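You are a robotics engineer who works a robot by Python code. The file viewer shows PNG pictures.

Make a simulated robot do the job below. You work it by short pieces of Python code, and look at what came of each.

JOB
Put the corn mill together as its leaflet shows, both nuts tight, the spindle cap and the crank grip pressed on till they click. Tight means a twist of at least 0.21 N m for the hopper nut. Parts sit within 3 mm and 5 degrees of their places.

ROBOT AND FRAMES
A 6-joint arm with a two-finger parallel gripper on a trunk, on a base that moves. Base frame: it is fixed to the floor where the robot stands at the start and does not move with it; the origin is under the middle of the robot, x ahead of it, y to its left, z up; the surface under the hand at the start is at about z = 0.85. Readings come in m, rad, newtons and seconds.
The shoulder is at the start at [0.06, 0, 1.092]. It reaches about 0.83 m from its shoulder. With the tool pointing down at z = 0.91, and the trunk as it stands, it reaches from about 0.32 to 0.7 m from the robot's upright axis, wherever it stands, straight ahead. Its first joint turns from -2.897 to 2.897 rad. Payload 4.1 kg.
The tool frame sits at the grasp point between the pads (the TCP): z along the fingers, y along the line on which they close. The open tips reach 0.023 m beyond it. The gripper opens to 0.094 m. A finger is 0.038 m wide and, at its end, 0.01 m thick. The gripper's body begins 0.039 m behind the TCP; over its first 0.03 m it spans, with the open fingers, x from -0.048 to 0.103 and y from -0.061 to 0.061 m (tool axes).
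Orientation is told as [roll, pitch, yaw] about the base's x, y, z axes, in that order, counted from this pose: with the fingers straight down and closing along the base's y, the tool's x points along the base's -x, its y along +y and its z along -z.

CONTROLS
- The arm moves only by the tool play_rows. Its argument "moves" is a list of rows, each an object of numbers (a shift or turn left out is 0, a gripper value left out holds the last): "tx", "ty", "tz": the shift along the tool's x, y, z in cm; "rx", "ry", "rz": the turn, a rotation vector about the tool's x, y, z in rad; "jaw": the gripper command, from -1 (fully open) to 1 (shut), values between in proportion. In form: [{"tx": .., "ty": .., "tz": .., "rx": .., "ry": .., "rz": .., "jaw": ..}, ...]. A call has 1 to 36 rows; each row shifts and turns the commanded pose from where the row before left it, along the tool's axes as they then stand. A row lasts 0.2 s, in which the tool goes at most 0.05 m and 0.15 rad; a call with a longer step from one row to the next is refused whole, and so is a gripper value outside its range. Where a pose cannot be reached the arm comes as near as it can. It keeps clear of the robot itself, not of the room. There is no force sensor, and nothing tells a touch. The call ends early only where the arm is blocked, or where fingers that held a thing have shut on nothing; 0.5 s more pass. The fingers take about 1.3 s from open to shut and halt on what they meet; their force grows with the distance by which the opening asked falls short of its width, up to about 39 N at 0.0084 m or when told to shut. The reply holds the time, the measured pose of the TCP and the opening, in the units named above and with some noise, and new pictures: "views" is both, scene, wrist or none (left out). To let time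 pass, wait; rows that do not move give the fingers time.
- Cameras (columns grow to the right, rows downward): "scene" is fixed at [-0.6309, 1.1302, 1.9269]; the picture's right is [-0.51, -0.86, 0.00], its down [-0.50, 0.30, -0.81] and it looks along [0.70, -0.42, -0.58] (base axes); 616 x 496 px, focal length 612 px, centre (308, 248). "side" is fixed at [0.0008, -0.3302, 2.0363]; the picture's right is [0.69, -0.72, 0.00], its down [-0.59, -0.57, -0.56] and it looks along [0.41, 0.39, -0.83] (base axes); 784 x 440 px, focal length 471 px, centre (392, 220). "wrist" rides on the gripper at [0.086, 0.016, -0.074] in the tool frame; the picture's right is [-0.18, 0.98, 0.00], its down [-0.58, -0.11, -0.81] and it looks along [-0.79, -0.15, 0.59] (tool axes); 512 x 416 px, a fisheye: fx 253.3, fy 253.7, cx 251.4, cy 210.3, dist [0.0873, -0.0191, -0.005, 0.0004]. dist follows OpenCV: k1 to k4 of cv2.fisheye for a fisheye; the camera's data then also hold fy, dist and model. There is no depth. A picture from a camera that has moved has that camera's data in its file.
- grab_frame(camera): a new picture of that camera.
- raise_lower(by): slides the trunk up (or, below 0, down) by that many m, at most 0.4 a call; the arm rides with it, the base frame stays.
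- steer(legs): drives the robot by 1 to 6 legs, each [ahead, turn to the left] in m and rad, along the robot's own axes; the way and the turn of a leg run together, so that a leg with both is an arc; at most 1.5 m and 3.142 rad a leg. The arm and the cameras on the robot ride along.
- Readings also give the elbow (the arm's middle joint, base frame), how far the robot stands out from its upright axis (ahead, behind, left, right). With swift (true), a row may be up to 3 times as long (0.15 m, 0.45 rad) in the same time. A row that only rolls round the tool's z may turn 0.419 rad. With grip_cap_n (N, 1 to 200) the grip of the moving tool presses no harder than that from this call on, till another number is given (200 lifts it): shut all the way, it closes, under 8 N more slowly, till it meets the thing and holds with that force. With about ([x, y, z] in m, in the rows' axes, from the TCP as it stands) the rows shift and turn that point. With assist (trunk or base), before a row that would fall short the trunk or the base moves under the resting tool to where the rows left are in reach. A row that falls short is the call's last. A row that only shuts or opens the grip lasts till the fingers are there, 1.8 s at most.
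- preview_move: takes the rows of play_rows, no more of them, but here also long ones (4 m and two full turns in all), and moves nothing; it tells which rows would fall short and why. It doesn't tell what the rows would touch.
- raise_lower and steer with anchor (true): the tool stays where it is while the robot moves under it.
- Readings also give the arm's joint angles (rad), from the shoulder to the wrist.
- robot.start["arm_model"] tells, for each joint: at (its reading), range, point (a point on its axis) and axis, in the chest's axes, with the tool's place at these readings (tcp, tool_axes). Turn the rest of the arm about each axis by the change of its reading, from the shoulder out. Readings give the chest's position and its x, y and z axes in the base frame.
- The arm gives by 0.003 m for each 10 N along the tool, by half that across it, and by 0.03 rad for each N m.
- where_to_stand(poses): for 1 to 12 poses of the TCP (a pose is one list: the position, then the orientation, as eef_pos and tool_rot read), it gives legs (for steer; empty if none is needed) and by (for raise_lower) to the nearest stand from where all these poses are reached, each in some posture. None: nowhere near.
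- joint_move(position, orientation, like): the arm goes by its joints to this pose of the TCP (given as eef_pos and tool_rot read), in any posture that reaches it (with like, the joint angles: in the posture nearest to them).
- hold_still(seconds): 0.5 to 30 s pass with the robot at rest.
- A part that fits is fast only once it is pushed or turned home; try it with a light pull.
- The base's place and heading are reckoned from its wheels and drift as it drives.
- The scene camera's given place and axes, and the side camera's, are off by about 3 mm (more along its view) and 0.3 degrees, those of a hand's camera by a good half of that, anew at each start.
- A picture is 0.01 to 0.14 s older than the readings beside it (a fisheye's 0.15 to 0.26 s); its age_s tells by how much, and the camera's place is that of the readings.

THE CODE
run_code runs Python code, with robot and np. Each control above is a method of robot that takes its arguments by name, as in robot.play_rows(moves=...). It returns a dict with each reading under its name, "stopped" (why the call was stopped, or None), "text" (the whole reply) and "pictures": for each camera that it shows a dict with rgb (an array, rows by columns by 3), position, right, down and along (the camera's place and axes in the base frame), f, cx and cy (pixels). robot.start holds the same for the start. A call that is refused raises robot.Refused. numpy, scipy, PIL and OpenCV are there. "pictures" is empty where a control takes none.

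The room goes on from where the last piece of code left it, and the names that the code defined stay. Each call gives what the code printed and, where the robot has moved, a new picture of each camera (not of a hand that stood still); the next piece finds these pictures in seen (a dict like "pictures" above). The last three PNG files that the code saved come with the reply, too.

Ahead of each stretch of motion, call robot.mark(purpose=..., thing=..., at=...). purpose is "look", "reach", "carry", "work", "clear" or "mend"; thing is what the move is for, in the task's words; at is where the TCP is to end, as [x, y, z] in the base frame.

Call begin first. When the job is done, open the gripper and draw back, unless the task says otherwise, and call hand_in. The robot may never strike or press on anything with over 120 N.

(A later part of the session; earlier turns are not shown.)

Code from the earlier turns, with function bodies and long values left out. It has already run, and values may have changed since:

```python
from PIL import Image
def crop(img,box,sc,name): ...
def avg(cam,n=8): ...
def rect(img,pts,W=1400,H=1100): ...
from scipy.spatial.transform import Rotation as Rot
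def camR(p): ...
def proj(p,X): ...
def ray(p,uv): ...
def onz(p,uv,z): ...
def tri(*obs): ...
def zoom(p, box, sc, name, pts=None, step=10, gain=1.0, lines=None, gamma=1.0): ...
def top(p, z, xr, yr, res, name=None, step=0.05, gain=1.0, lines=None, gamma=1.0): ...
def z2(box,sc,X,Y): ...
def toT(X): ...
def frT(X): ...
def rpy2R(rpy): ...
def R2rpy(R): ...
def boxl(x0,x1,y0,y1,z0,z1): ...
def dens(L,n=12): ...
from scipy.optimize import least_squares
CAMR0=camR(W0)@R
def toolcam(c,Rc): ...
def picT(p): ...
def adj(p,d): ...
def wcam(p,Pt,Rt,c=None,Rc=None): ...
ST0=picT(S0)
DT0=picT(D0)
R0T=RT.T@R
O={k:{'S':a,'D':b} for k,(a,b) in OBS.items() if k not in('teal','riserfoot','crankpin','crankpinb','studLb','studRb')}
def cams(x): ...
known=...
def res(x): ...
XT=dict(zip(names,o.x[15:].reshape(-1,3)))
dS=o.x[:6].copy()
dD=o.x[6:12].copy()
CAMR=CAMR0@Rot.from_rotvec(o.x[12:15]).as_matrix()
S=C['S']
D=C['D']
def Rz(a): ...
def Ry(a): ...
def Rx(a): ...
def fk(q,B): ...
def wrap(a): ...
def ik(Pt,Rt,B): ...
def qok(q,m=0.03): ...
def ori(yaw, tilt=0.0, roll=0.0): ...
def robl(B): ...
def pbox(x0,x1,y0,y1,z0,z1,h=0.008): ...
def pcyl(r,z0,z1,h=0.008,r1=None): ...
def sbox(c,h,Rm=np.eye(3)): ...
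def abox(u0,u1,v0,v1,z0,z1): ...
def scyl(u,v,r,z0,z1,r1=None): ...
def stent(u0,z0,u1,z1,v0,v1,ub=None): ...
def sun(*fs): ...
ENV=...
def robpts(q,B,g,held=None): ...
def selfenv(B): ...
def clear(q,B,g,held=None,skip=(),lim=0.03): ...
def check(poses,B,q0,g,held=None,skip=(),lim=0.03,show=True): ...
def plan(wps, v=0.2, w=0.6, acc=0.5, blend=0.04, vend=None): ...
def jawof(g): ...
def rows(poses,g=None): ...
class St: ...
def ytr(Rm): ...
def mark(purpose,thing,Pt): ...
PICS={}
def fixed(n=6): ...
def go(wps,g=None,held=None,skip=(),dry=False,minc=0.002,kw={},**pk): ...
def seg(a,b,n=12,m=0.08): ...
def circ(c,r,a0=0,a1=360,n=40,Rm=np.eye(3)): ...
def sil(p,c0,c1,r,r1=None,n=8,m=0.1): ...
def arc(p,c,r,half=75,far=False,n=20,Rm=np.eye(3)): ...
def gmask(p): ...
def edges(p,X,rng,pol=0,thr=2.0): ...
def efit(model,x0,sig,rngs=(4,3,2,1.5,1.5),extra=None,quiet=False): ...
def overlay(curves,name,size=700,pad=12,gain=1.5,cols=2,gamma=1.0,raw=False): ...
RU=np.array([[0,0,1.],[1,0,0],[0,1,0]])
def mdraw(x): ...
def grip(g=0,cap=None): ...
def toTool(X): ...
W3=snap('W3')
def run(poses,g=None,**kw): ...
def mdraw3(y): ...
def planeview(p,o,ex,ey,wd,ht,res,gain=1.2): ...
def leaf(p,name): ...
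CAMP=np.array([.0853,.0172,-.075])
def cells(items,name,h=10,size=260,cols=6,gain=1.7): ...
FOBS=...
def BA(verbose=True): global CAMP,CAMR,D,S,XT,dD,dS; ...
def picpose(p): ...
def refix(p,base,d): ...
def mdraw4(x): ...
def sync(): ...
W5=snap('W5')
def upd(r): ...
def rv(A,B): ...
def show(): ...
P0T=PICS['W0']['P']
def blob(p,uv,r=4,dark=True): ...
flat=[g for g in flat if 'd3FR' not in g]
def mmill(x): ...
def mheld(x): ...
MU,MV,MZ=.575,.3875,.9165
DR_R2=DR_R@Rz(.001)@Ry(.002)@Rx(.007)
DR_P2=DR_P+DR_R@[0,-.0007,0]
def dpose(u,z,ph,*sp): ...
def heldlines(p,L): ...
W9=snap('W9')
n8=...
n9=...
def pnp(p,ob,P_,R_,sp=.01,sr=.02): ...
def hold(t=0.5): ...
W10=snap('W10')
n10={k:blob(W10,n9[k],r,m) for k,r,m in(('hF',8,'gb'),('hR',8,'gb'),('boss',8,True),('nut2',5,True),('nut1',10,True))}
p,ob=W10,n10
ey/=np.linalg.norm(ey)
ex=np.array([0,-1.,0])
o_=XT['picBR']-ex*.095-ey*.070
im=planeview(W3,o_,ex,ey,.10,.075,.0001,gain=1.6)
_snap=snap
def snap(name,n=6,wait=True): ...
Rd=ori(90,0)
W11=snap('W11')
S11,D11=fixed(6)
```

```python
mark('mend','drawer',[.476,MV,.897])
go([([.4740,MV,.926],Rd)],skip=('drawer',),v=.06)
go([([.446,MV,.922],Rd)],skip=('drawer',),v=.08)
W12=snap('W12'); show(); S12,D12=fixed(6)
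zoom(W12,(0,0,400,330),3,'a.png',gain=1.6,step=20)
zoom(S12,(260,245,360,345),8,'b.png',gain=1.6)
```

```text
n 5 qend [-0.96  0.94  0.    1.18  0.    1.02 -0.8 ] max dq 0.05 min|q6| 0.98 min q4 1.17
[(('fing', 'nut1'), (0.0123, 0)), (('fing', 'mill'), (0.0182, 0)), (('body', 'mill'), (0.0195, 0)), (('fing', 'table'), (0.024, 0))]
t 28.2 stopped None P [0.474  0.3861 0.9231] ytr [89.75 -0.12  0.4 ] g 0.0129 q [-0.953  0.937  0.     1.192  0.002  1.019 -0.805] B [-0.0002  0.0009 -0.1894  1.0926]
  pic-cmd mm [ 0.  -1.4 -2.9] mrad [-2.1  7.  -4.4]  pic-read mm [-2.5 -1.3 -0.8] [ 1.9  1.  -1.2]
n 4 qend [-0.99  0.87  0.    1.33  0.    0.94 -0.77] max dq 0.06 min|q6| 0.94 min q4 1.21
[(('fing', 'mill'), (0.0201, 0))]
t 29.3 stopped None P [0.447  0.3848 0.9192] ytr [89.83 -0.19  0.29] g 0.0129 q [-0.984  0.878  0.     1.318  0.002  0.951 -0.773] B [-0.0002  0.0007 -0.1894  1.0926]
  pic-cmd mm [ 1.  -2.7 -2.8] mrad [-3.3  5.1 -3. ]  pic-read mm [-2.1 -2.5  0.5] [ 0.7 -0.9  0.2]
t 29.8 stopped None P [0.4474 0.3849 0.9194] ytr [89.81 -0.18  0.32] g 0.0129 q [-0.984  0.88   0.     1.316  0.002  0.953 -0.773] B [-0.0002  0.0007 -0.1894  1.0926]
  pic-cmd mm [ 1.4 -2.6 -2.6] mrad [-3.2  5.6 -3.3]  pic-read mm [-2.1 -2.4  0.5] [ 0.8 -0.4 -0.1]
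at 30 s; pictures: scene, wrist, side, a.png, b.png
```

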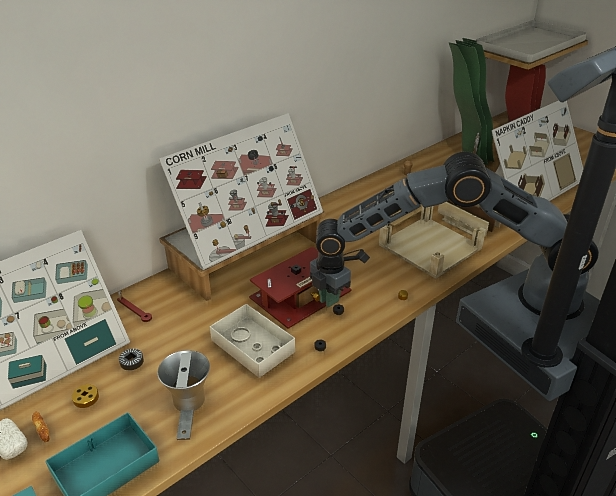

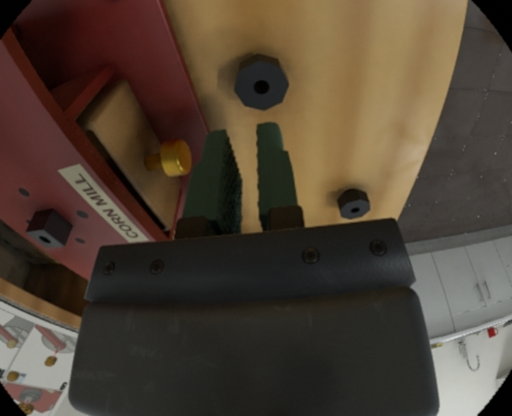

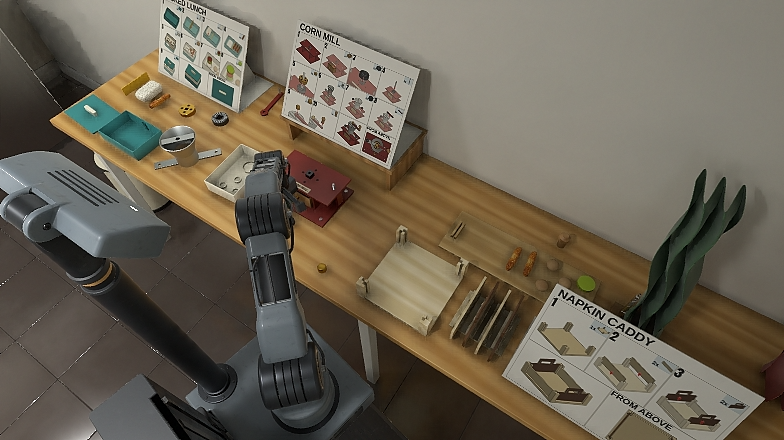

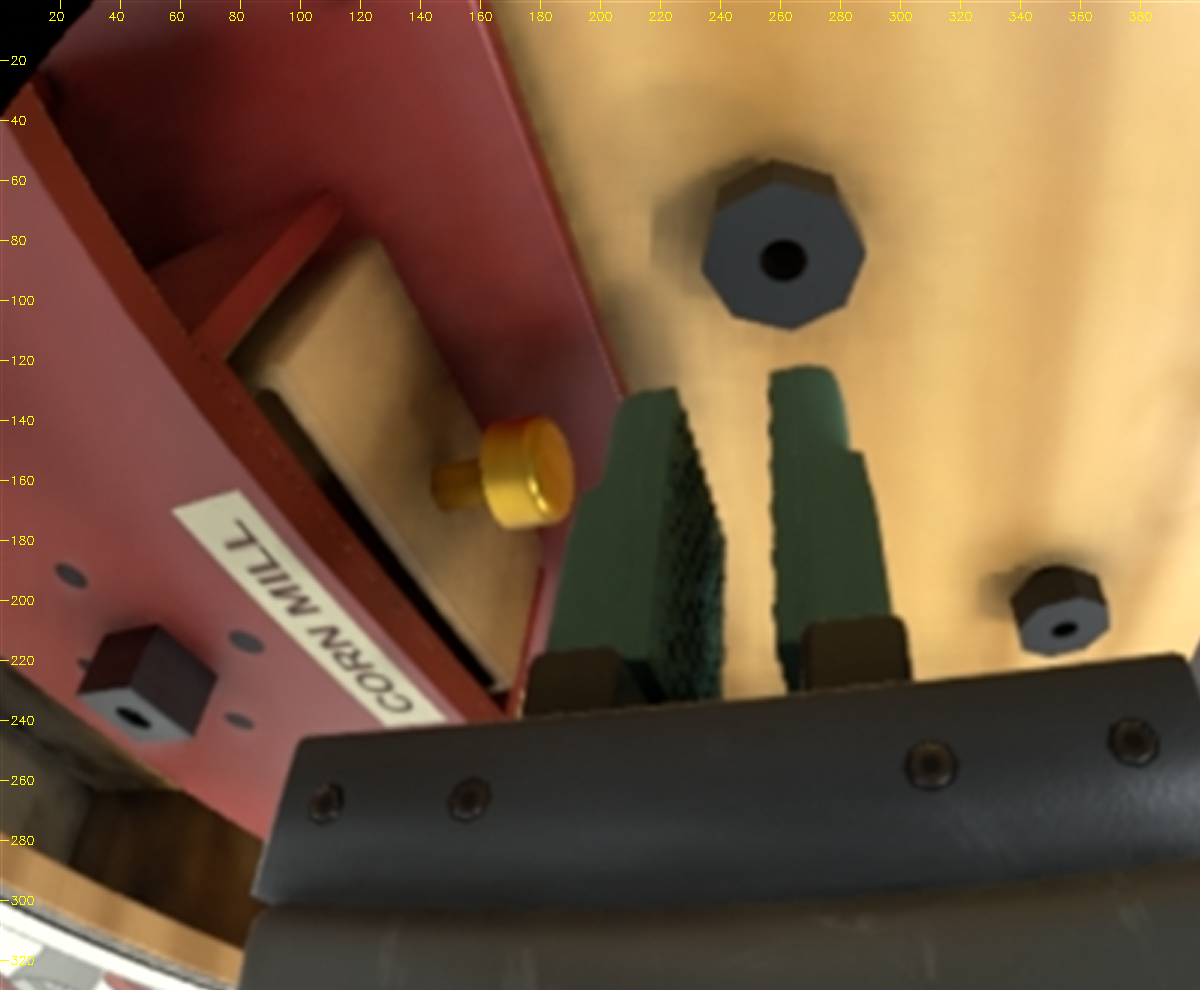

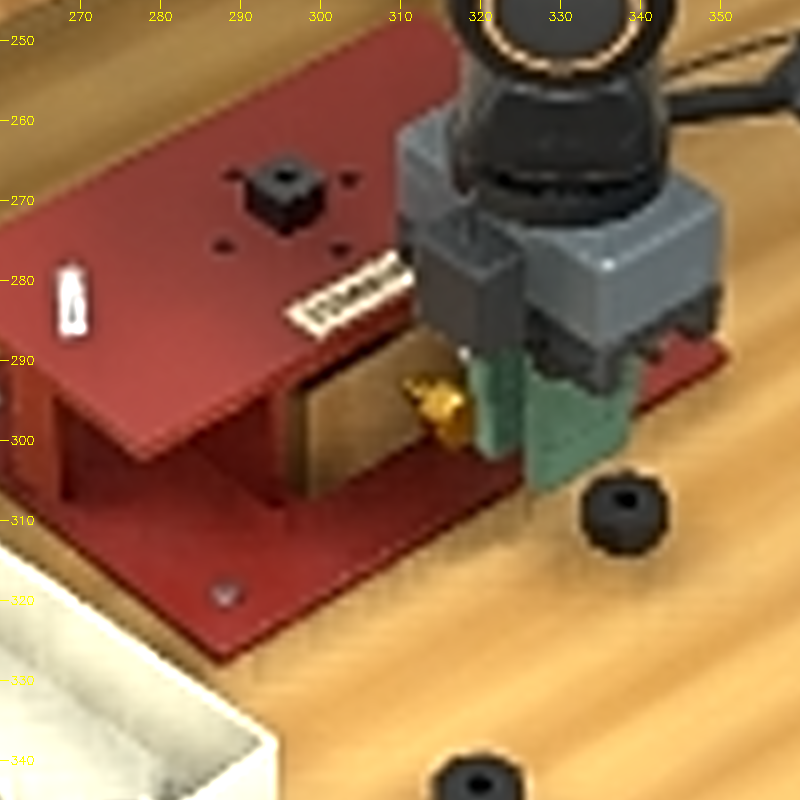

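```python
import inspect
def BA(verbose=True,use='P'):
    global dS,dD,CAMP,CAMR,XT,S,D
    names=[k for k in O if len(O[k])>1]; wn=sorted({c for k in names for c in O[k]}-{'S','D'},key=lambda c:int(c[1:])); nw=len(wn)
    stands=sorted({PICS[c].get('stand',0) for c in wn}-{0}); n0=20+6*nw+3*len(stands)
    def cams(x):
        C={'S':adj(ST0,x[:6]),'D':adj(DT0,x[6:12])}; Rc=CAMR0@Rot.from_rotvec(x[12:15]).as_matrix(); dd=x[20:20+6*nw].reshape(-1,6); RR=Rot.from_rotvec(dd[:,3:]).as_matrix()
        for i,c in enumerate(wn):
            p=PICS[c]; Pt=p['P']+dd[i,:3]; Rt=RR[i]@p['R']
            if p.get('stand',0):
                j=20+6*nw+3*stands.index(p['stand']); b=p['B'][:3]*[1,1,0]; Pt=Rz(x[j+2])@(Pt-b)+b+[x[j],x[j+1],0]; Rt=Rz(x[j+2])@Rt
            C[c]=wcam(p,Pt,Rt,x[15:18],Rc)
        return C,Rc
    x0=np.zeros(n0); x0[:6]=dS;x0[6:12]=dD;x0[15:18]=CAMP;x0[18:20]=.0185,.0228
    C,_=cams(x0); X0=np.array([XT[k] if k in XT else tri(*[(C[c],uv) for c,uv in O[k].items()])[0] for k in names])
    idx={c:[i for i,k in enumerate(names) if c in O[k]] for c in C}; UV={c:np.array([O[names[i]][c] for i in idx[c]]) for c in C}
    sg=np.concatenate([[.003]*3+[.004]*3 if c in STALE else [.0004]*3+[.001]*3 for c in wn]); fi=[[names.index(k) for k in g] for g in flat]
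    def res(x):
        C,Rc=cams(x); X=x[n0:].reshape(-1,3); e=[(proj(C[c],X[idx[c]])-UV[c]).ravel()/0.3 for c in C]
        for c,t,uv in known: e.append((proj(C[c],P0T+R0T@np.array(t))[0]-uv)/0.7)
        for g in fi:
            z=X[g,2]; e.append((z-z.mean())/0.0005)
        e.append((proj(toolcam(x[15:18],Rc),[(x[18],y+np.sign(y)*.0003,x[19]) for y,_ in FOBS])-[a for _,a in FOBS]).ravel()/0.7)
        e.append(x[:15]/np.r_[[.003]*3,[.004]*3,[.003]*3,[.004]*3,[.003]*3]); e.append((x[15:20]-[.086,.016,-.074,.0185,.0228])/[.002,.002,.002,.0007,.0005])
        e.append(x[20:20+6*nw]/sg); e.append(x[20+6*nw:n0]/0.03)
        return np.concatenate(e)
    o=least_squares(res,np.r_[x0,X0.ravel()],loss='soft_l1',x_scale=0.002,max_nfev=30)
    C,Rc=cams(o.x); XT=dict(zip(names,o.x[n0:].reshape(-1,3))); dS=o.x[:6].copy();dD=o.x[6:12].copy();CAMP=o.x[15:18].copy();CAMR=Rc;S=C['S'];D=C['D']
    sd=np.sqrt(np.diag(np.linalg.inv(o.jac.T@o.jac)))
    print('cost',o.cost,o.x[:12],'\nmount',o.x[12:20],'sd',sd[12:20]); print('stands',stands,o.x[20+6*nw:n0].reshape(-1,3))
    for i,c in enumerate(wn):
        p=PICS[c]; print(c,np.round(o.x[20+6*i:26+6*i]*1000,1),'read-pic',(np.round((p['rP']-p['P'])*1000,1),rv(p['rR'],p['R'])) if 'rP' in p else ''); p.update({k:C[c][k] for k in('position','right','down','along')})
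    if verbose:
        for k in names:
            if verbose is True or k in verbose: print(k,XT[k],{c:np.round(proj(C[c],XT[k])[0]-uv,1).tolist() for c,uv in O[k].items()})
STALE={'W1','W3','W4','W6','W7','W8','W9'}; PICS['W3']['stand']=0
def autoobs(name,keys):
    p=PICS[name]
    for k in keys:
        uv=proj(p,XT[k])[0]; r=int(round(.004*253/np.linalg.norm(XT[k]-p['position'])*1.15+1.5)); O[k][name]=tuple(float(a) for a in blob(p,uv,r,'gb' if k[0]=='h' else True))
for k,uv in n8.items():
    if not k.startswith('lab'): O[k]['W8']=uv
for k,uv in n10.items(): O[k]['W10']=uv
autoobs('W11',['hF','hR','hL','boss','nut1','nut2']);autoobs('W12',['hF','hR','hL','boss','nut1','nut2'])
BA(['hF','hR','hL','hB','boss','nut1','nut2','studL','studR','sFR','riserF'])
S12=refix(S12,ST0,dS)
def mdraw5(x,p=None,ps=None):
    p=p or W12; ps=ps or S12
    u,v,z,yaw=x; T=lambda X:np.asarray(X,float)@Rz(yaw).T+[u,v,z]; w=.0464;h=.0446;t=.0033
    c=[(p,seg(T(a),T(b))) for a,b in [((t,-w,h),(t,w,h)),((0,-w,0),(0,-.005,0)),((0,w,.01),(0,w,h))]]
    c+=[(p,l) for l in sil(p,T((-.025,0,.0225)),T((-.014,0,.0225)),.0105,n=5,m=.25)]
    p=ps;c+=[(p,seg(T(a),T(b))) for a,b in [((0,w,0),(0,0.005,0)),((0,w,0),(0,w,h))]]
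    return c
x5=efit(mdraw5,[.507,MV,.857,0],[.004,.002,.003,.02],rngs=(6,4,2,1.5)); overlay(mdraw5(x5),'a.png')
```

```text
cost 138.91860488164184 [-0.0038  0.0016  0.0029 -0.0004 -0.003   0.0025 -0.0005 -0.0018 -0.0016  0.001  -0.0009  0.002 ] 
mount [ 0.0026  0.0043  0.0005  0.0857  0.0171 -0.0742  0.0197  0.0226] sd [0.0013 0.0019 0.0016 0.0006 0.0003 0.0007 0.0007 0.0005]
stands [] []
W0 [ 0.2  0.2  0.   0.  -0.5  0.1] read-pic 
W1 [-1.3 -0.9 -0.2  2.2  0.3 -1.8] read-pic 
W2 [-0.3 -0.  -0.4 -0.2  0.1  0.1] read-pic 
W3 [ 2.3 -0.4 -2.  -1.4 -6.8 -4.1] read-pic 
W4 [ 0.5 -1.1  0.2 -1.1  1.  -3.5] read-pic (array([ 1.5,  0.7, -1.4]), array([-2.9, -0.9,  2.7]))
W7 [ 0.7 -1.3 -0.2 -0.8  1.5  1.2] read-pic (array([1.7, 1.6, 0.2]), array([ 1.6, -2.6,  2. ]))
W8 [-2.3 -1.9  0.4 -0.3  0.3 -2.6] read-pic (array([ 1.3,  0.3, -1.2]), array([-0. , -1.9,  0.9]))
W10 [ 0.2  0.1  0.8 -0.1 -0.1  0.1] read-pic (array([3. , 1.2, 1.3]), array([-1.9, -0.5,  0.6]))
W11 [ 0.1 -0.6  0.4 -0.4 -0.3  0.2] read-pic (array([2. , 0.5, 0.5]), array([-2.7, -2.6,  2. ]))
W12 [-0.2  0.3 -0.4  0.2  0.3  0.2] read-pic (array([ 2.1,  2.4, -0.5]), array([-0.8,  0.4,  0.1]))
boss [0.5764 0.388  0.9309] {'S': [-0.1, 0.1], 'D': [0.1, 0.1], 'W7': [0.0, -0.0], 'W8': [0.1, -0.2], 'W10': [0.0, -0.2], 'W11': [0.0, 0.1], 'W12': [-0.3, 0.4]}
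hL [0.5758 0.4148 0.9162] {'S': [0.2, 0.1], 'D': [0.2, 0.3], 'W7': [0.0, 0.2], 'W8': [0.2, 0.2], 'W11': [-2.8, -13.1], 'W12': [0.3, 0.1]}
hB [0.6039 0.3874 0.9161] {'S': [-0.1, 0.0], 'D': [0.0, 0.1]}
hR [0.5756 0.3599 0.9159] {'S': [0.0, 0.1], 'D': [-0.1, 0.1], 'W7': [-0.2, -0.1], 'W10': [0.0, 0.1], 'W11': [-0.0, 0.2], 'W12': [0.1, -0.4]}
hF [0.5485 0.3875 0.9159] {'S': [0.1, 0.2], 'D': [0.1, 0.2], 'W7': [-0.1, -0.0], 'W8': [-0.1, 0.0], 'W10': [-0.2, 0.1], 'W11': [0.1, 0.1], 'W12': [0.2, -0.2]}
studL [0.5763 0.4795 0.9394] {'S': [0.1, 0.1], 'D': [0.0, -0.1]}
studR [0.5753 0.2958 0.9406] {'S': [-0.1, -0.1], 'D': [-0.0, 0.2]}
sFR [0.4954 0.2933 0.8577] {'S': [-0.2, 0.6], 'D': [0.2, 0.0], 'W4': [-0.0, 0.2], 'W7': [0.0, 0.1], 'W8': [-0.0, -0.1]}
nut1 [0.4361 0.3628 0.8662] {'S': [0.3, 0.1], 'D': [-0.1, 0.1], 'W4': [0.0, -0.2], 'W10': [0.1, 0.0], 'W11': [0.0, -0.0], 'W12': [-0.2, 0.1]}
nut2 [0.3713 0.4877 0.8661] {'S': [-0.0, 0.0], 'D': [0.1, -0.2], 'W4': [-0.6, 0.3], 'W8': [-0.1, 0.1], 'W10': [0.0, -0.1], 'W11': [0.1, -0.1], 'W12': [0.1, 0.0]}
riserF [0.7052 0.1786 0.8505] {'W0': [-1.0, -0.0], 'W1': [0.3, 0.6], 'W2': [-0.0, -0.1], 'W3': [-0.3, 0.1], 'W4': [0.4, 0.1]}
fit [0.50827, 0.38903, 0.8583, -0.05168] 
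  sd [0.0003, 0.00031, 0.00037, 0.00445] n 58 med px 0.27
at 30 s; pictures: a.png
```

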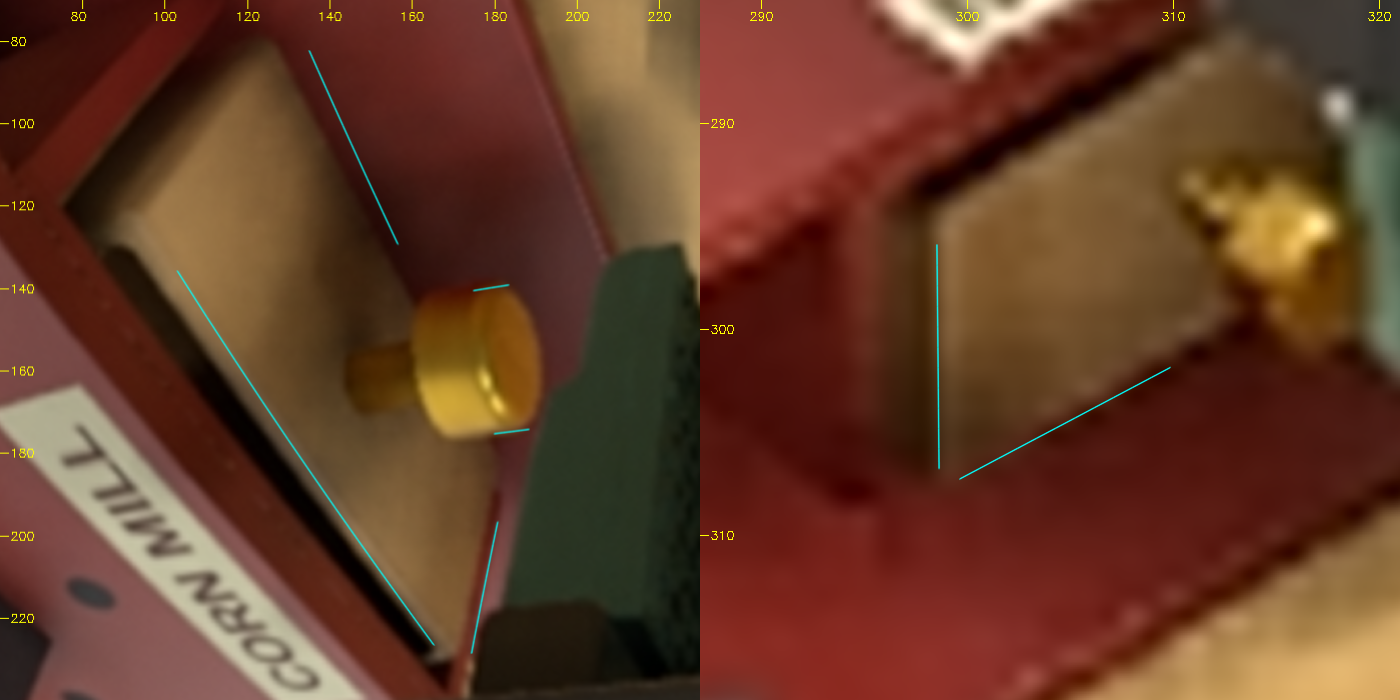

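```python
O['hL'].pop('W11')
def pfit(f,x0,sig):
    x0=np.array(x0,float);sig=np.array(sig,float)
    def r(y): return np.r_[np.concatenate([(proj(p,X)[0]-uv)/.5 for p,X,uv in f(x0+y*sig)]),y]
    o=least_squares(r,np.zeros(len(x0))); x=x0+o.x*sig; print('pfit',x,'sd',np.sqrt(np.diag(np.linalg.inv(o.jac.T@o.jac)))*sig,'res',np.round(o.fun[:-len(x0)]*.5,1)); return x
def f(x):
    T=lambda X:np.asarray(X,float)@(Rz(x[3])@Ry(x[4])).T+x[:3]; w=.0464;h=.0446
    return [(W12,T((0,-w,0)),(126.5,79.5)),(W12,T((.0033,-w+.0033,h)),(90.5,129.5)),(W12,T((.0033,w-.0033,h)),(166.5,229.5)),(S12,T((0,w,0)),(298.6,307)),(S12,T((0,w,h)),(298.6,294.3)),(W12,T((-.025,0,.0225)),(182.5,156.5))]
x5=pfit(f,[.508,MV,.858,0,0],[.01,.01,.01,.05,.05])
```

```text
pfit [ 0.5112  0.3889  0.8579 -0.0119  0.0175] sd [0.0004 0.0003 0.0004 0.0057 0.0104] res [-0.7 -0.5 -0.2  1.4 -1.4 -0.3 -0.3  0.7 -0.6  0.3  2.1 -1. ]
at 30 s; pictures: none, as the robot has not moved
```

```python
MU,MV,MZ=.576,.3876,.916
sync(); mark('work','drawer',[.4765,MV,.897])
go([([.455,MV,.898],Rd),([.4765,MV,.897],Rd,.025)],skip=('drawer',),v=.06,blend=.006)
W13=snap('W13'); show(); S13,D13=fixed(6)
zoom(W13,(0,0,400,330),3,'a.png',gain=1.6,step=20)
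zoom(S13,(260,245,360,345),8,'b.png',gain=1.6)
```

```text
n 8 qend [-0.95  0.98  0.    1.2   0.    0.96 -0.81] max dq 0.03 min|q6| 0.92 min q4 1.2
[(('fing', 'nut1'), (0.0075, 5)), (('fing', 'mill'), (0.0166, 7)), (('body', 'mill'), (0.0195, 7)), (('fing', 'table'), (0.024, 7))]
t 31.6 stopped None P [0.4755 0.3894 0.8971] ytr [90.31  0.22  0.05] g 0.0129 q [-0.953  0.988  0.     1.18   0.003  0.972 -0.813] B [-0.0001  0.0008 -0.1894  1.0926]
  pic-cmd mm [-1.   1.8  0.1] mrad [3.8 0.8 5.4]  pic-read mm [-1.7 -1.7  0.7] [-0.2  0.8 -0.5]
t 32.1 stopped None P [0.4755 0.3894 0.897 ] ytr [90.31  0.23  0.02] g 0.0129 q [-0.953  0.988  0.     1.18   0.003  0.97  -0.813] B [-0.0002  0.0007 -0.1894  1.0926]
  pic-cmd mm [-1.   1.8  0. ] mrad [4.  0.3 5.4]  pic-read mm [-1.7 -1.7  0.7] [ 0.   0.3 -0.4]
at 32 s; pictures: scene, wrist, side, a.png, b.png
```

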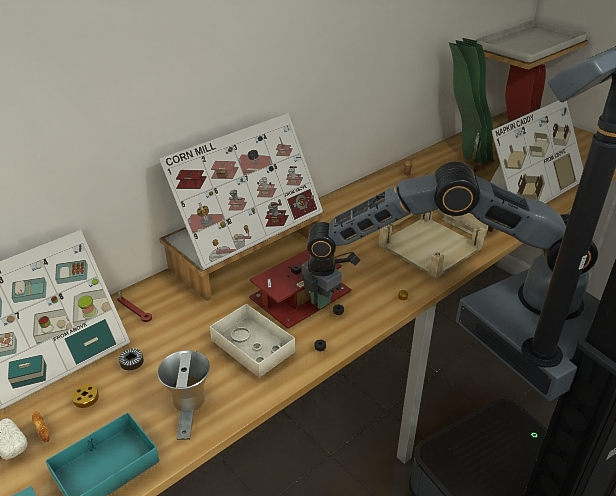

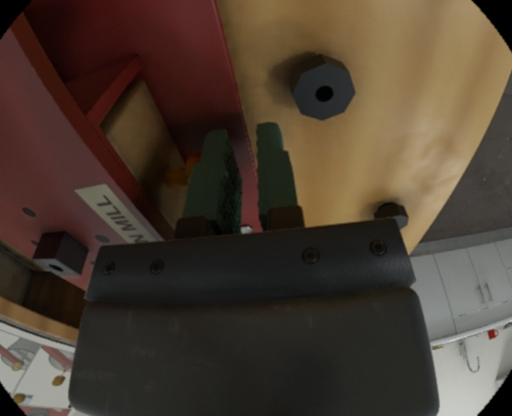

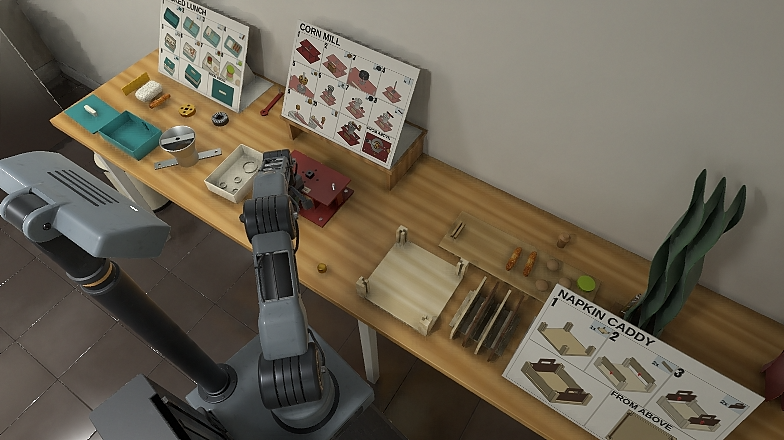

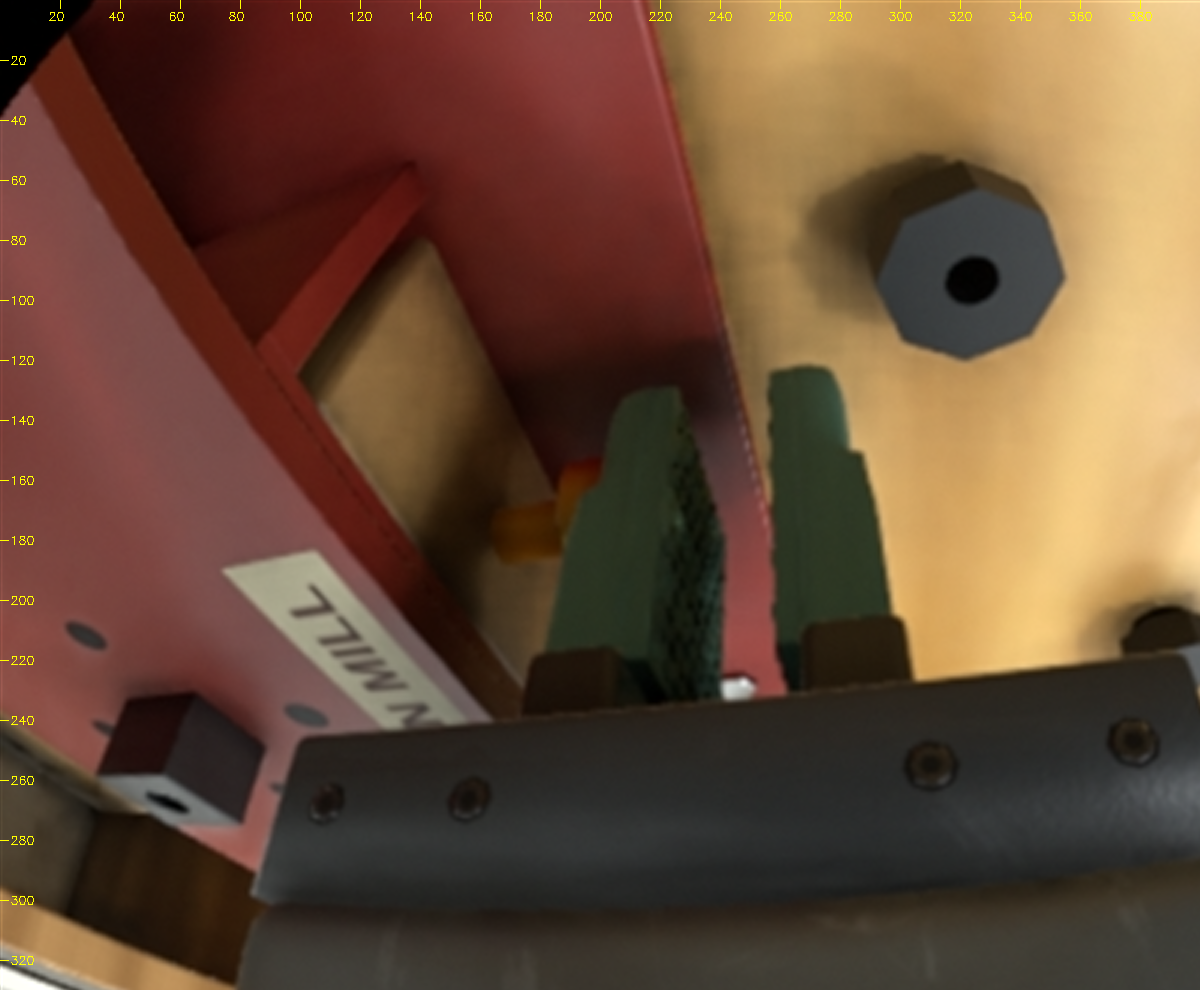

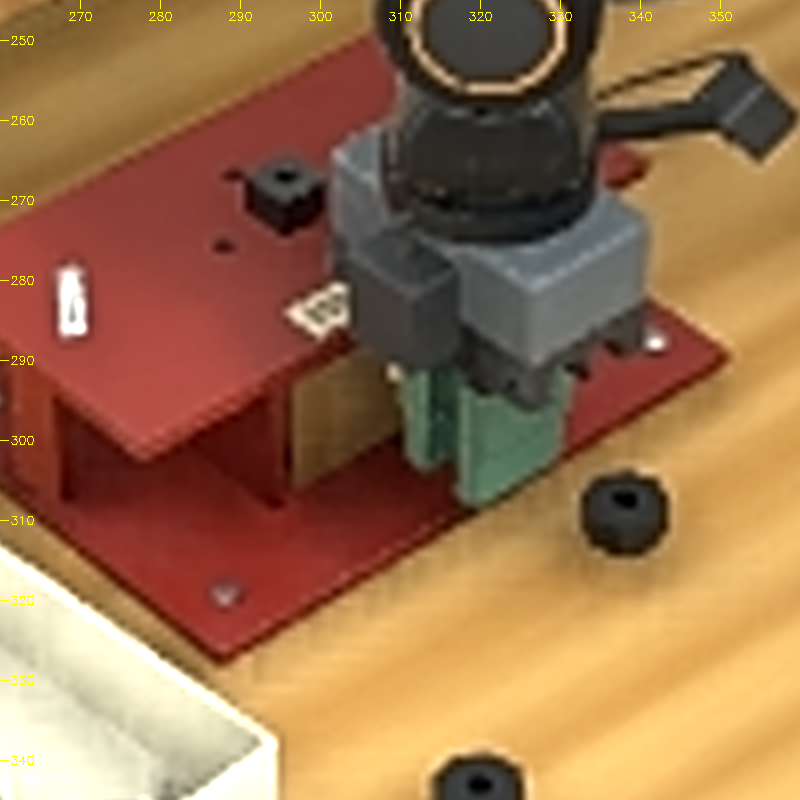

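```python
print(onz(W13,(143,80),.858),onz(W13,(184,158),.858))
go([([.4790,MV,.897],Rd)],skip=('drawer',),v=.01)
W14=snap('W14'); show()
Image.fromarray(np.hstack([zoom(p,(60,30,260,230),4,None,gain=2,step=20,lines=[proj(p,seg((.5163,MV-.0464,.858),(.5163,MV,.858),m=0))]) for p in(W13,W14)])).save('a.png')
```

```text
[0.5183 0.3436 0.858 ] [0.5169 0.3966 0.858 ]
n 3 qend [-0.95  0.99  0.    1.18 -0.    0.97 -0.81] max dq 0.02 min|q6| 0.96 min q4 1.18
[(('fing', 'nut1'), (0.0122, 0)), (('fing', 'mill'), (0.014, 2)), (('body', 'mill'), (0.0195, 0)), (('fing', 'table'), (0.024, 0))]
t 32.9 stopped None P [0.4772 0.3897 0.8974] ytr [90.35  0.2   0.05] g 0.0127 q [-0.951  0.991  0.     1.173  0.003  0.974 -0.815] B [-0.0004  0.0008 -0.1894  1.0927]
  pic-cmd mm [-1.8  2.1  0.4] mrad [3.5 1.  6.1]  pic-read mm [-1.6 -1.  -0.3] [-0.5  1.   0.3]
t 33.4 stopped None P [0.4773 0.3896 0.8972] ytr [90.37  0.22  0.05] g 0.0127 q [-0.951  0.991  0.     1.175  0.003  0.972 -0.817] B [-0.0004  0.0008 -0.1894  1.0926]
  pic-cmd mm [-1.7  2.   0.2] mrad [3.8 0.9 6.5]  pic-read mm [-1.6 -0.9 -0.3] [-0.2  0.9  0.6]
at 33 s; pictures: scene, wrist, side, a.png
```

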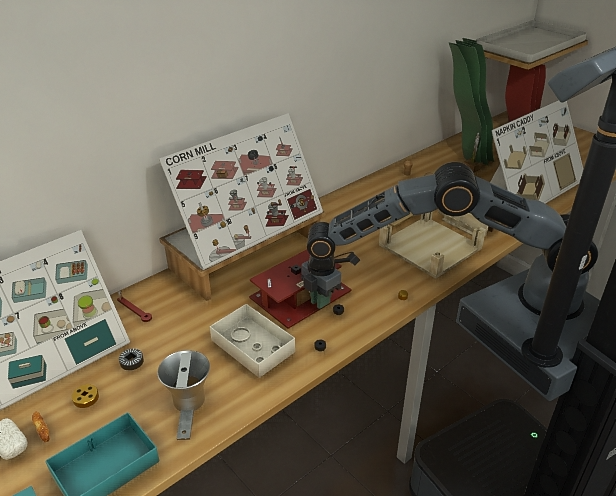

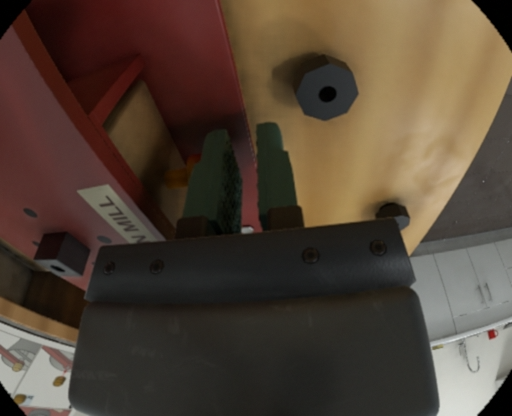

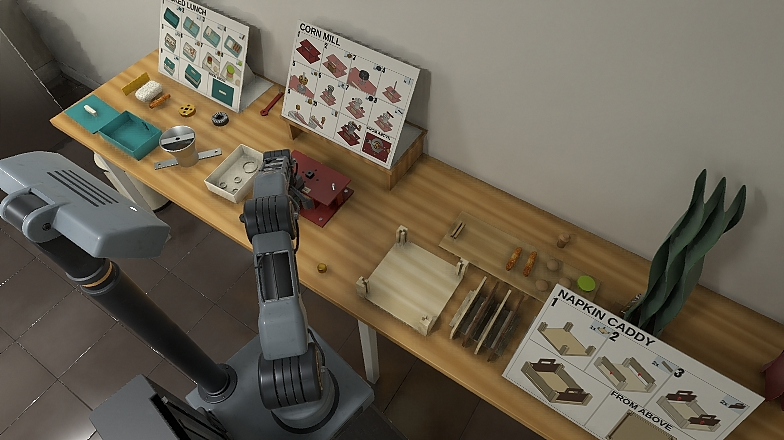

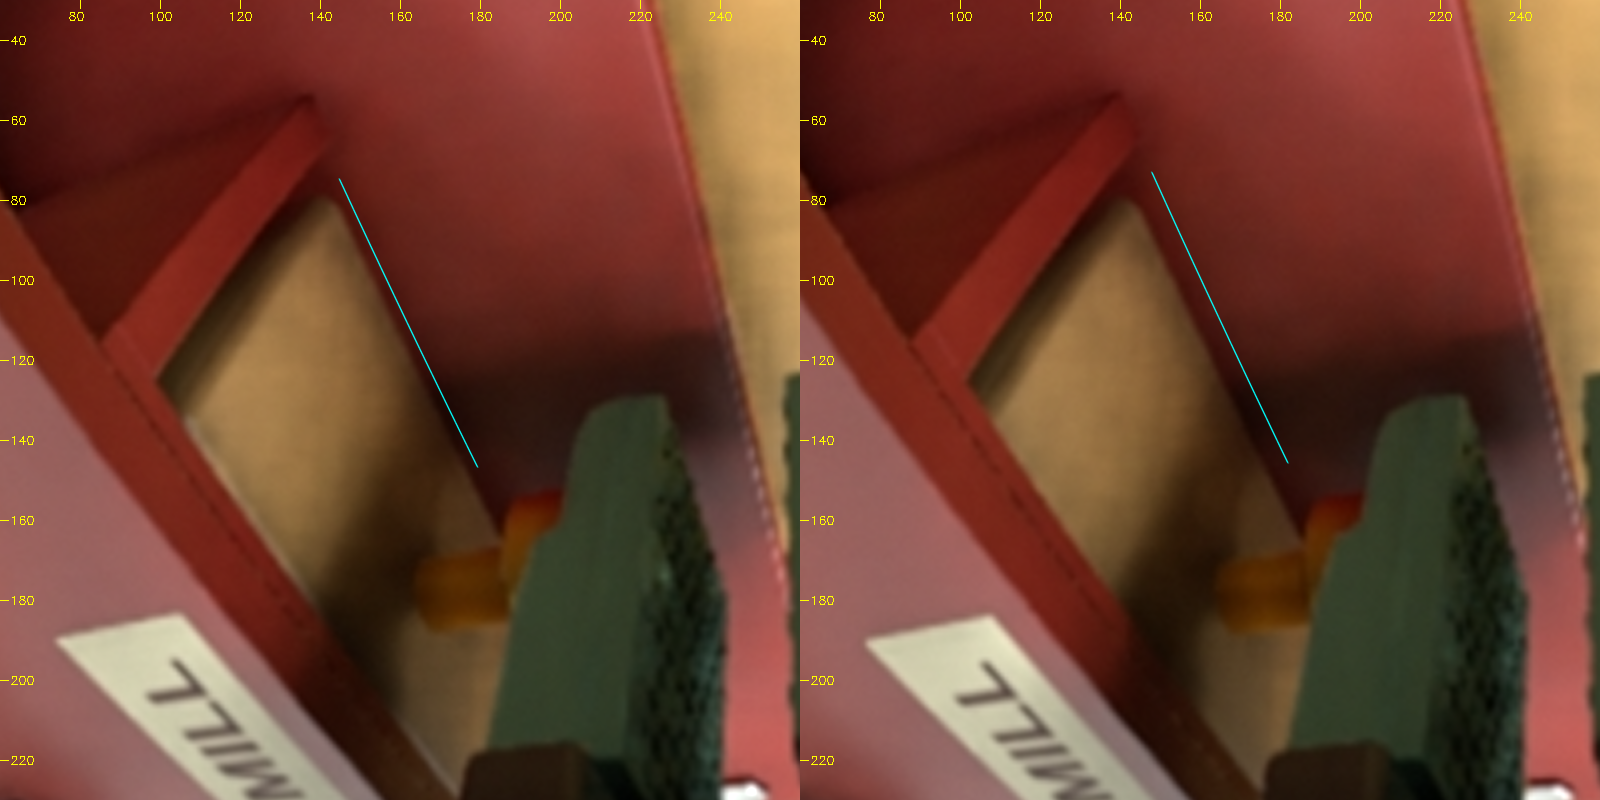

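```python
mark('clear','drawer',[.40,.42,1.07])
go([([.462,MV,.899],Rd),([.445,.39,.935],ori(85,0))],skip=('drawer',),v=.1,blend=.008)
W15=snap('W15'); S15,D15=fixed(8)
zoom(W15,(0,0,300,300),4,'a.png',gain=1.6,step=20,lines=[proj(W15,dens(l)) for l in boxl(.5163,.5164,MV-.0464,MV+.0464,.858,.9026)]+[proj(W15,circ((.4915,MV,.8805),.0105,Rm=RU))])
ims=[top(p,z,(u-.04,u+.04),(v-.04,v+.04),.0002,step=.02,gain=1.4) for (u,v,z) in((.642,.855,.866),(.609,.987,.864)) for p in(S,D)]
Image.fromarray(np.hstack([i[:400,:400] for i in ims])).save('b.png'); print(XT['lower'],XT['upper'])
```

```text
n 5 qend [-0.99  0.85  0.    1.32 -0.    0.97 -0.68] max dq 0.05 min|q6| 0.95 min q4 1.18
[(('fing', 'nut1'), (0.0089, 1)), (('fing', 'mill'), (0.0141, 0)), (('body', 'mill'), (0.0195, 0)), (('fing', 'table'), (0.024, 0))]
t 34.6 stopped None P [0.4446 0.3918 0.934 ] ytr [85.14 -0.08  0.09] g 0.0132 q [-0.997  0.862  0.     1.299  0.     0.984 -0.679] B [-0.0001  0.0007 -0.1894  1.0926]
  pic-cmd mm [-0.4  1.8 -1. ] mrad [-1.2  1.7  2.4]  pic-read mm [-1.9 -1.9  0.1] [ 1.6 -0.5  0.3]
[0.6415 0.855  0.8661] [0.6087 0.987  0.8642]
at 35 s; pictures: scene, wrist, side, a.png, b.png
```

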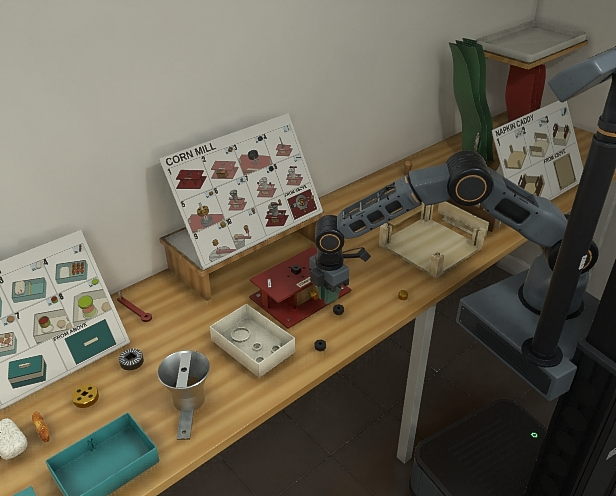

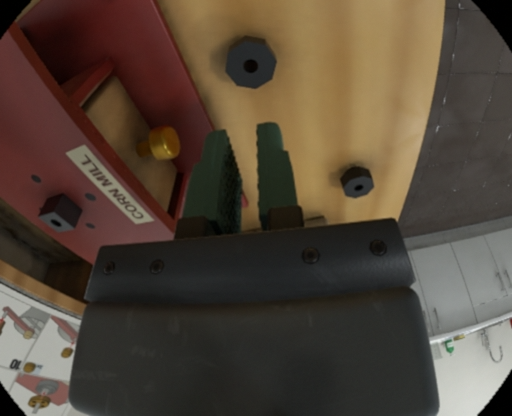

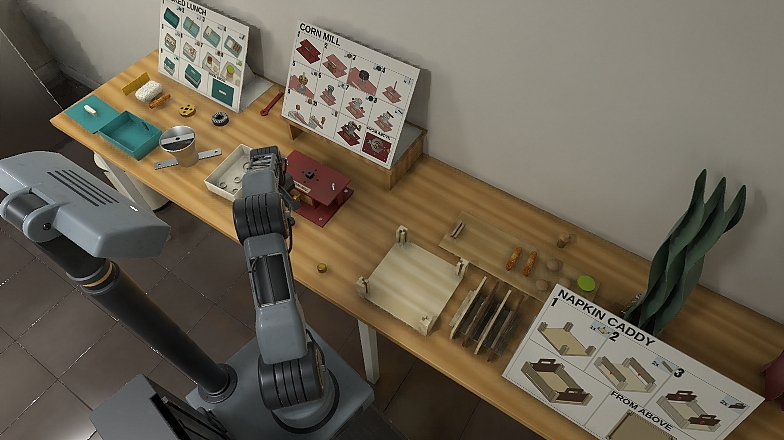

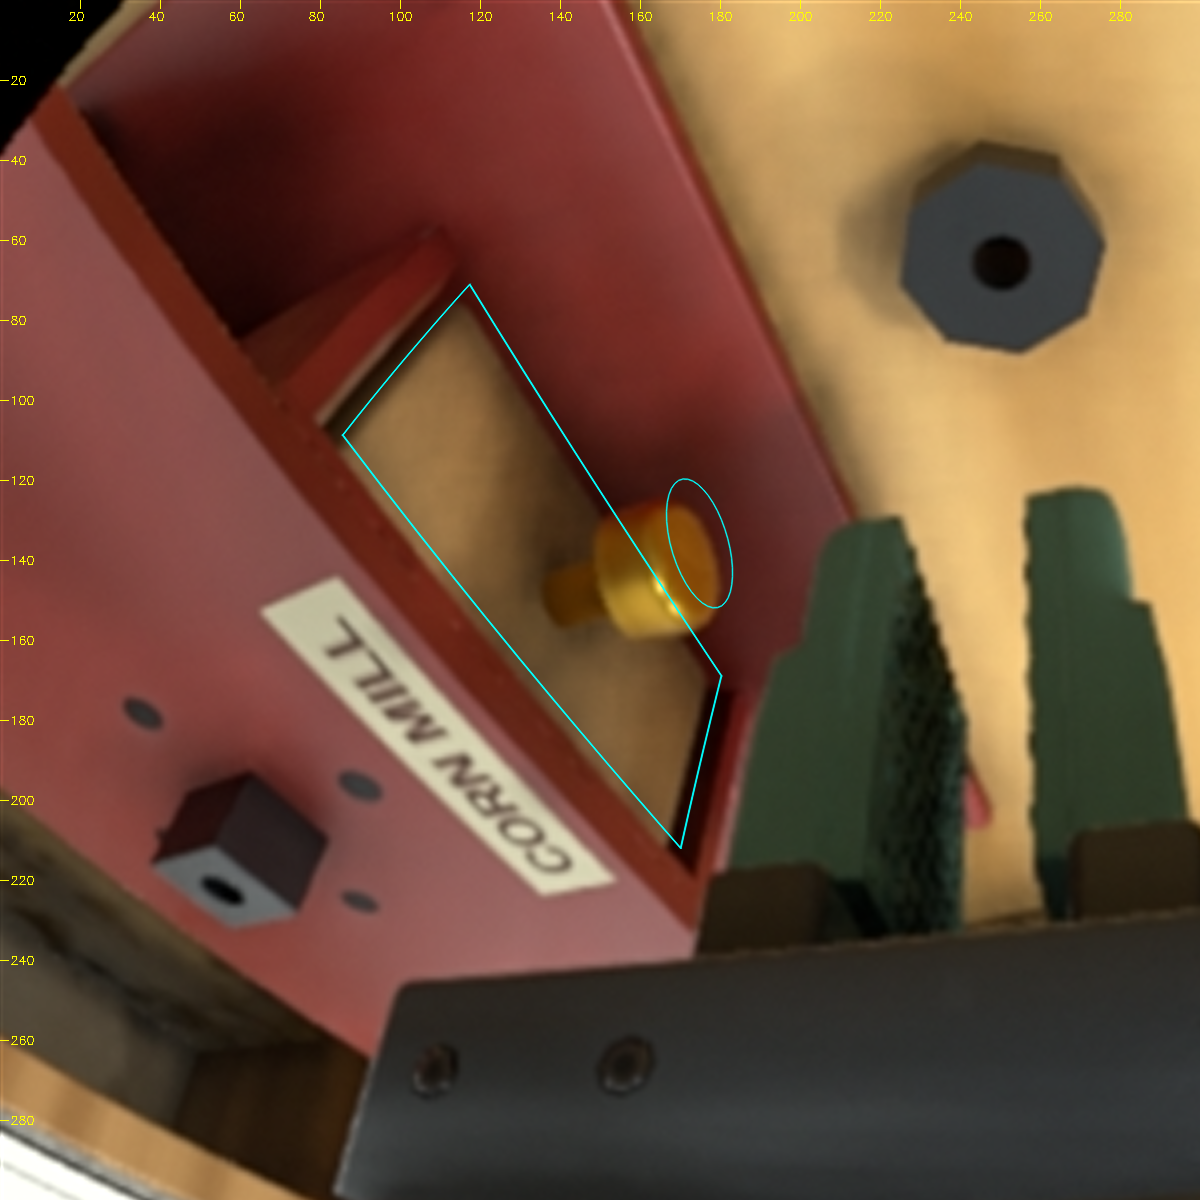

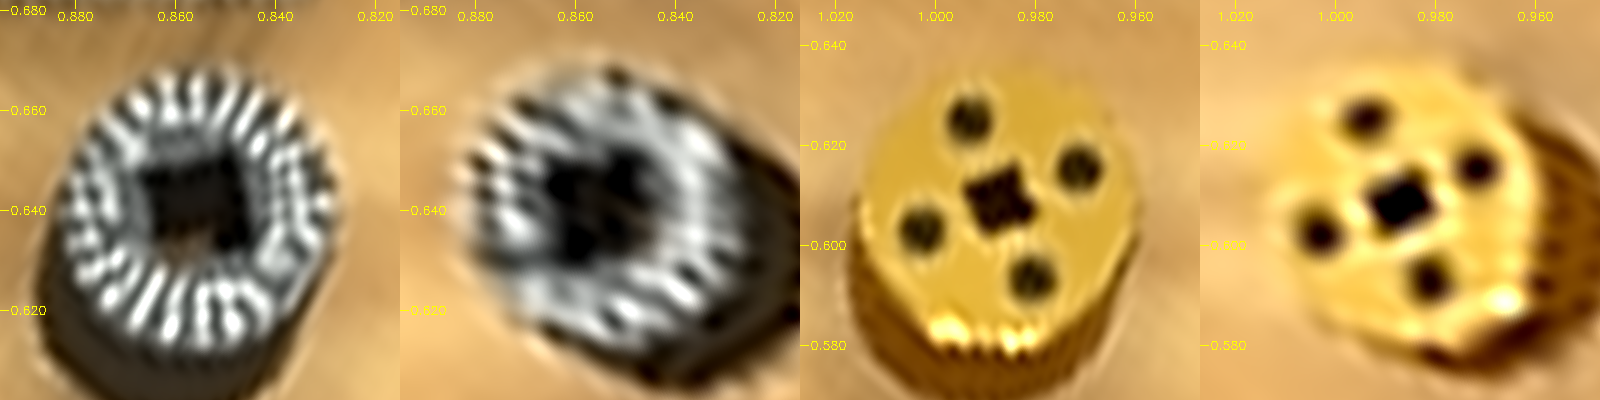

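```python
autoobs('W15',['hF','hR','hL','boss','nut1','nut2']); print(pnp(W15,{k:O[k]['W15'] for k in O if 'W15' in O[k]},W15['P'],W15['R'],.001,.002))
for k in ('W5','W2'): PICS[k].update(wcam(PICS[k],PICS[k]['P'],PICS[k]['R']))
def knobc(p,T,k0,k1,kz,kr,face=True):
    c=[(p,l) for l in sil(p,T((-k0,0,kz)),T((-k1,0,kz)),kr,n=5,m=.25)+sil(p,T((-.001,0,kz)),T((-k1+.003,0,kz)),.004,n=4,m=.25)[:2*(p is not W5)]]
    Rm=(T(RU.T)-T(np.zeros((3,3)))).T
    c+=[(p,arc(p,T((-k0+.0005,0,kz)),kr-.0005,55,True,12,Rm)),(p,arc(p,T((-k1-.0005,0,kz)),kr-.0003,55,False,12,Rm))]
    return c
def mdraw6(x):
    u,v,z,yaw,k0,k1,kz,kr=x; T=lambda X:np.asarray(X,float)@Rz(yaw).T+[u,v,z]; w=.0462;h=.0446;p=W15
    c=[(p,seg(T(a),T(b))) for a,b in [((.0003,-w,.0003),(.0003,-.005,.0003)),((0,w,.006),(0,w,h))]]+knobc(p,T,k0,k1,kz,kr)
    p=S15;c+=[(p,seg(T(a),T(b))) for a,b in [((0,w,0),(0,0.005,0)),((0,w,0),(0,w,h))]]
    p=W5; T5=lambda X:(np.asarray(X,float)@DR_R2.T+DR_P2)@p['R'].T+p['P']; c+=knobc(p,T5,k0,k1,kz,kr)
    return c
x6=efit(mdraw6,[.518,MV,.859,0,.025,.014,.025,.0107],[.003,.001,.003,.01,.001,.001,.003,.0005],rngs=(4,3,2,1.5)); overlay(mdraw6(x6),'a.png',size=520,cols=3)
```

```text
(array([ 0.5, -0.5, -0.6,  0.5,  0.6,  1.3]), array([-0.3, -1.1, -0.3, -0.7, -0.3, -1. , -0.5, -1. , -1.3, -0.9, -0.4, -0.6]), array([ 0. , -0.1,  0.1,  0.1, -0. , -0.1,  0. , -0. , -0.2, -0.1,  0.1,  0.1]))
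fit [0.51888, 0.38802, 0.85803, -0.01348, 0.02516, 0.01414, 0.02514, 0.01061] 
  sd [0.00029, 0.0003, 0.00047, 0.00275, 0.00012, 0.00012, 0.00017, 9e-05] n 116 med px 0.25
at 35 s; pictures: a.png
```

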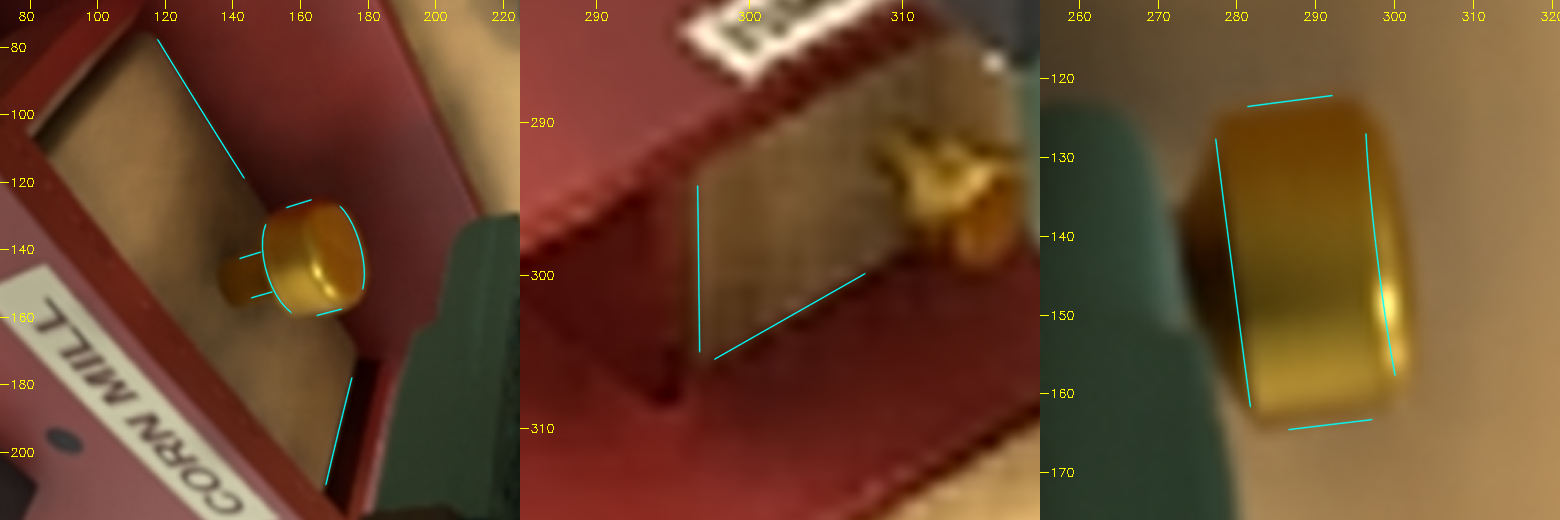

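```python
S11=refix(S11,ST0,dS)
Image.fromarray(np.hstack([zoom(W11,(90,30,230,170),5,None,gain=2.2,gamma=.8),zoom(S11,(285,275,325,315),17.5,None,gain=2,step=5)])).save('a.png')
Image.fromarray(np.hstack([zoom(S,(285,265,340,320),13,None,gain=3,step=5),zoom(D,(275,170,330,225),13,None,gain=3,step=5)])).save('b.png')
def f(x):
    T=lambda X:np.asarray(X,float)@(Rz(x[3])@Ry(x[4])).T+x[:3]; w=.0462;h=.0446
    return [(W11,T((0,-w,0)),(168.5,62.5)),(W11,T((.0033,-w+.0033,h)),(140,114.3)),(W11,T((0,0,.0251)),(190,154.5)),(S11,T((0,w,0)),(298.8,307.8)),(S11,T((0,w,h)),(298.6,294.8))]
pfit(f,[.508,MV,.858,0,0],[.01,.01,.01,.05,.05])
```

```text
pfit [ 0.5083  0.3889  0.8564 -0.013  -0.0227] sd [0.0004 0.0004 0.0006 0.0072 0.0089] res [ 0.1 -0.3  0.1 -0.  -0.6  0.7  0.3  0.8  0.7  1. ]
at 35 s; pictures: a.png, b.png
```

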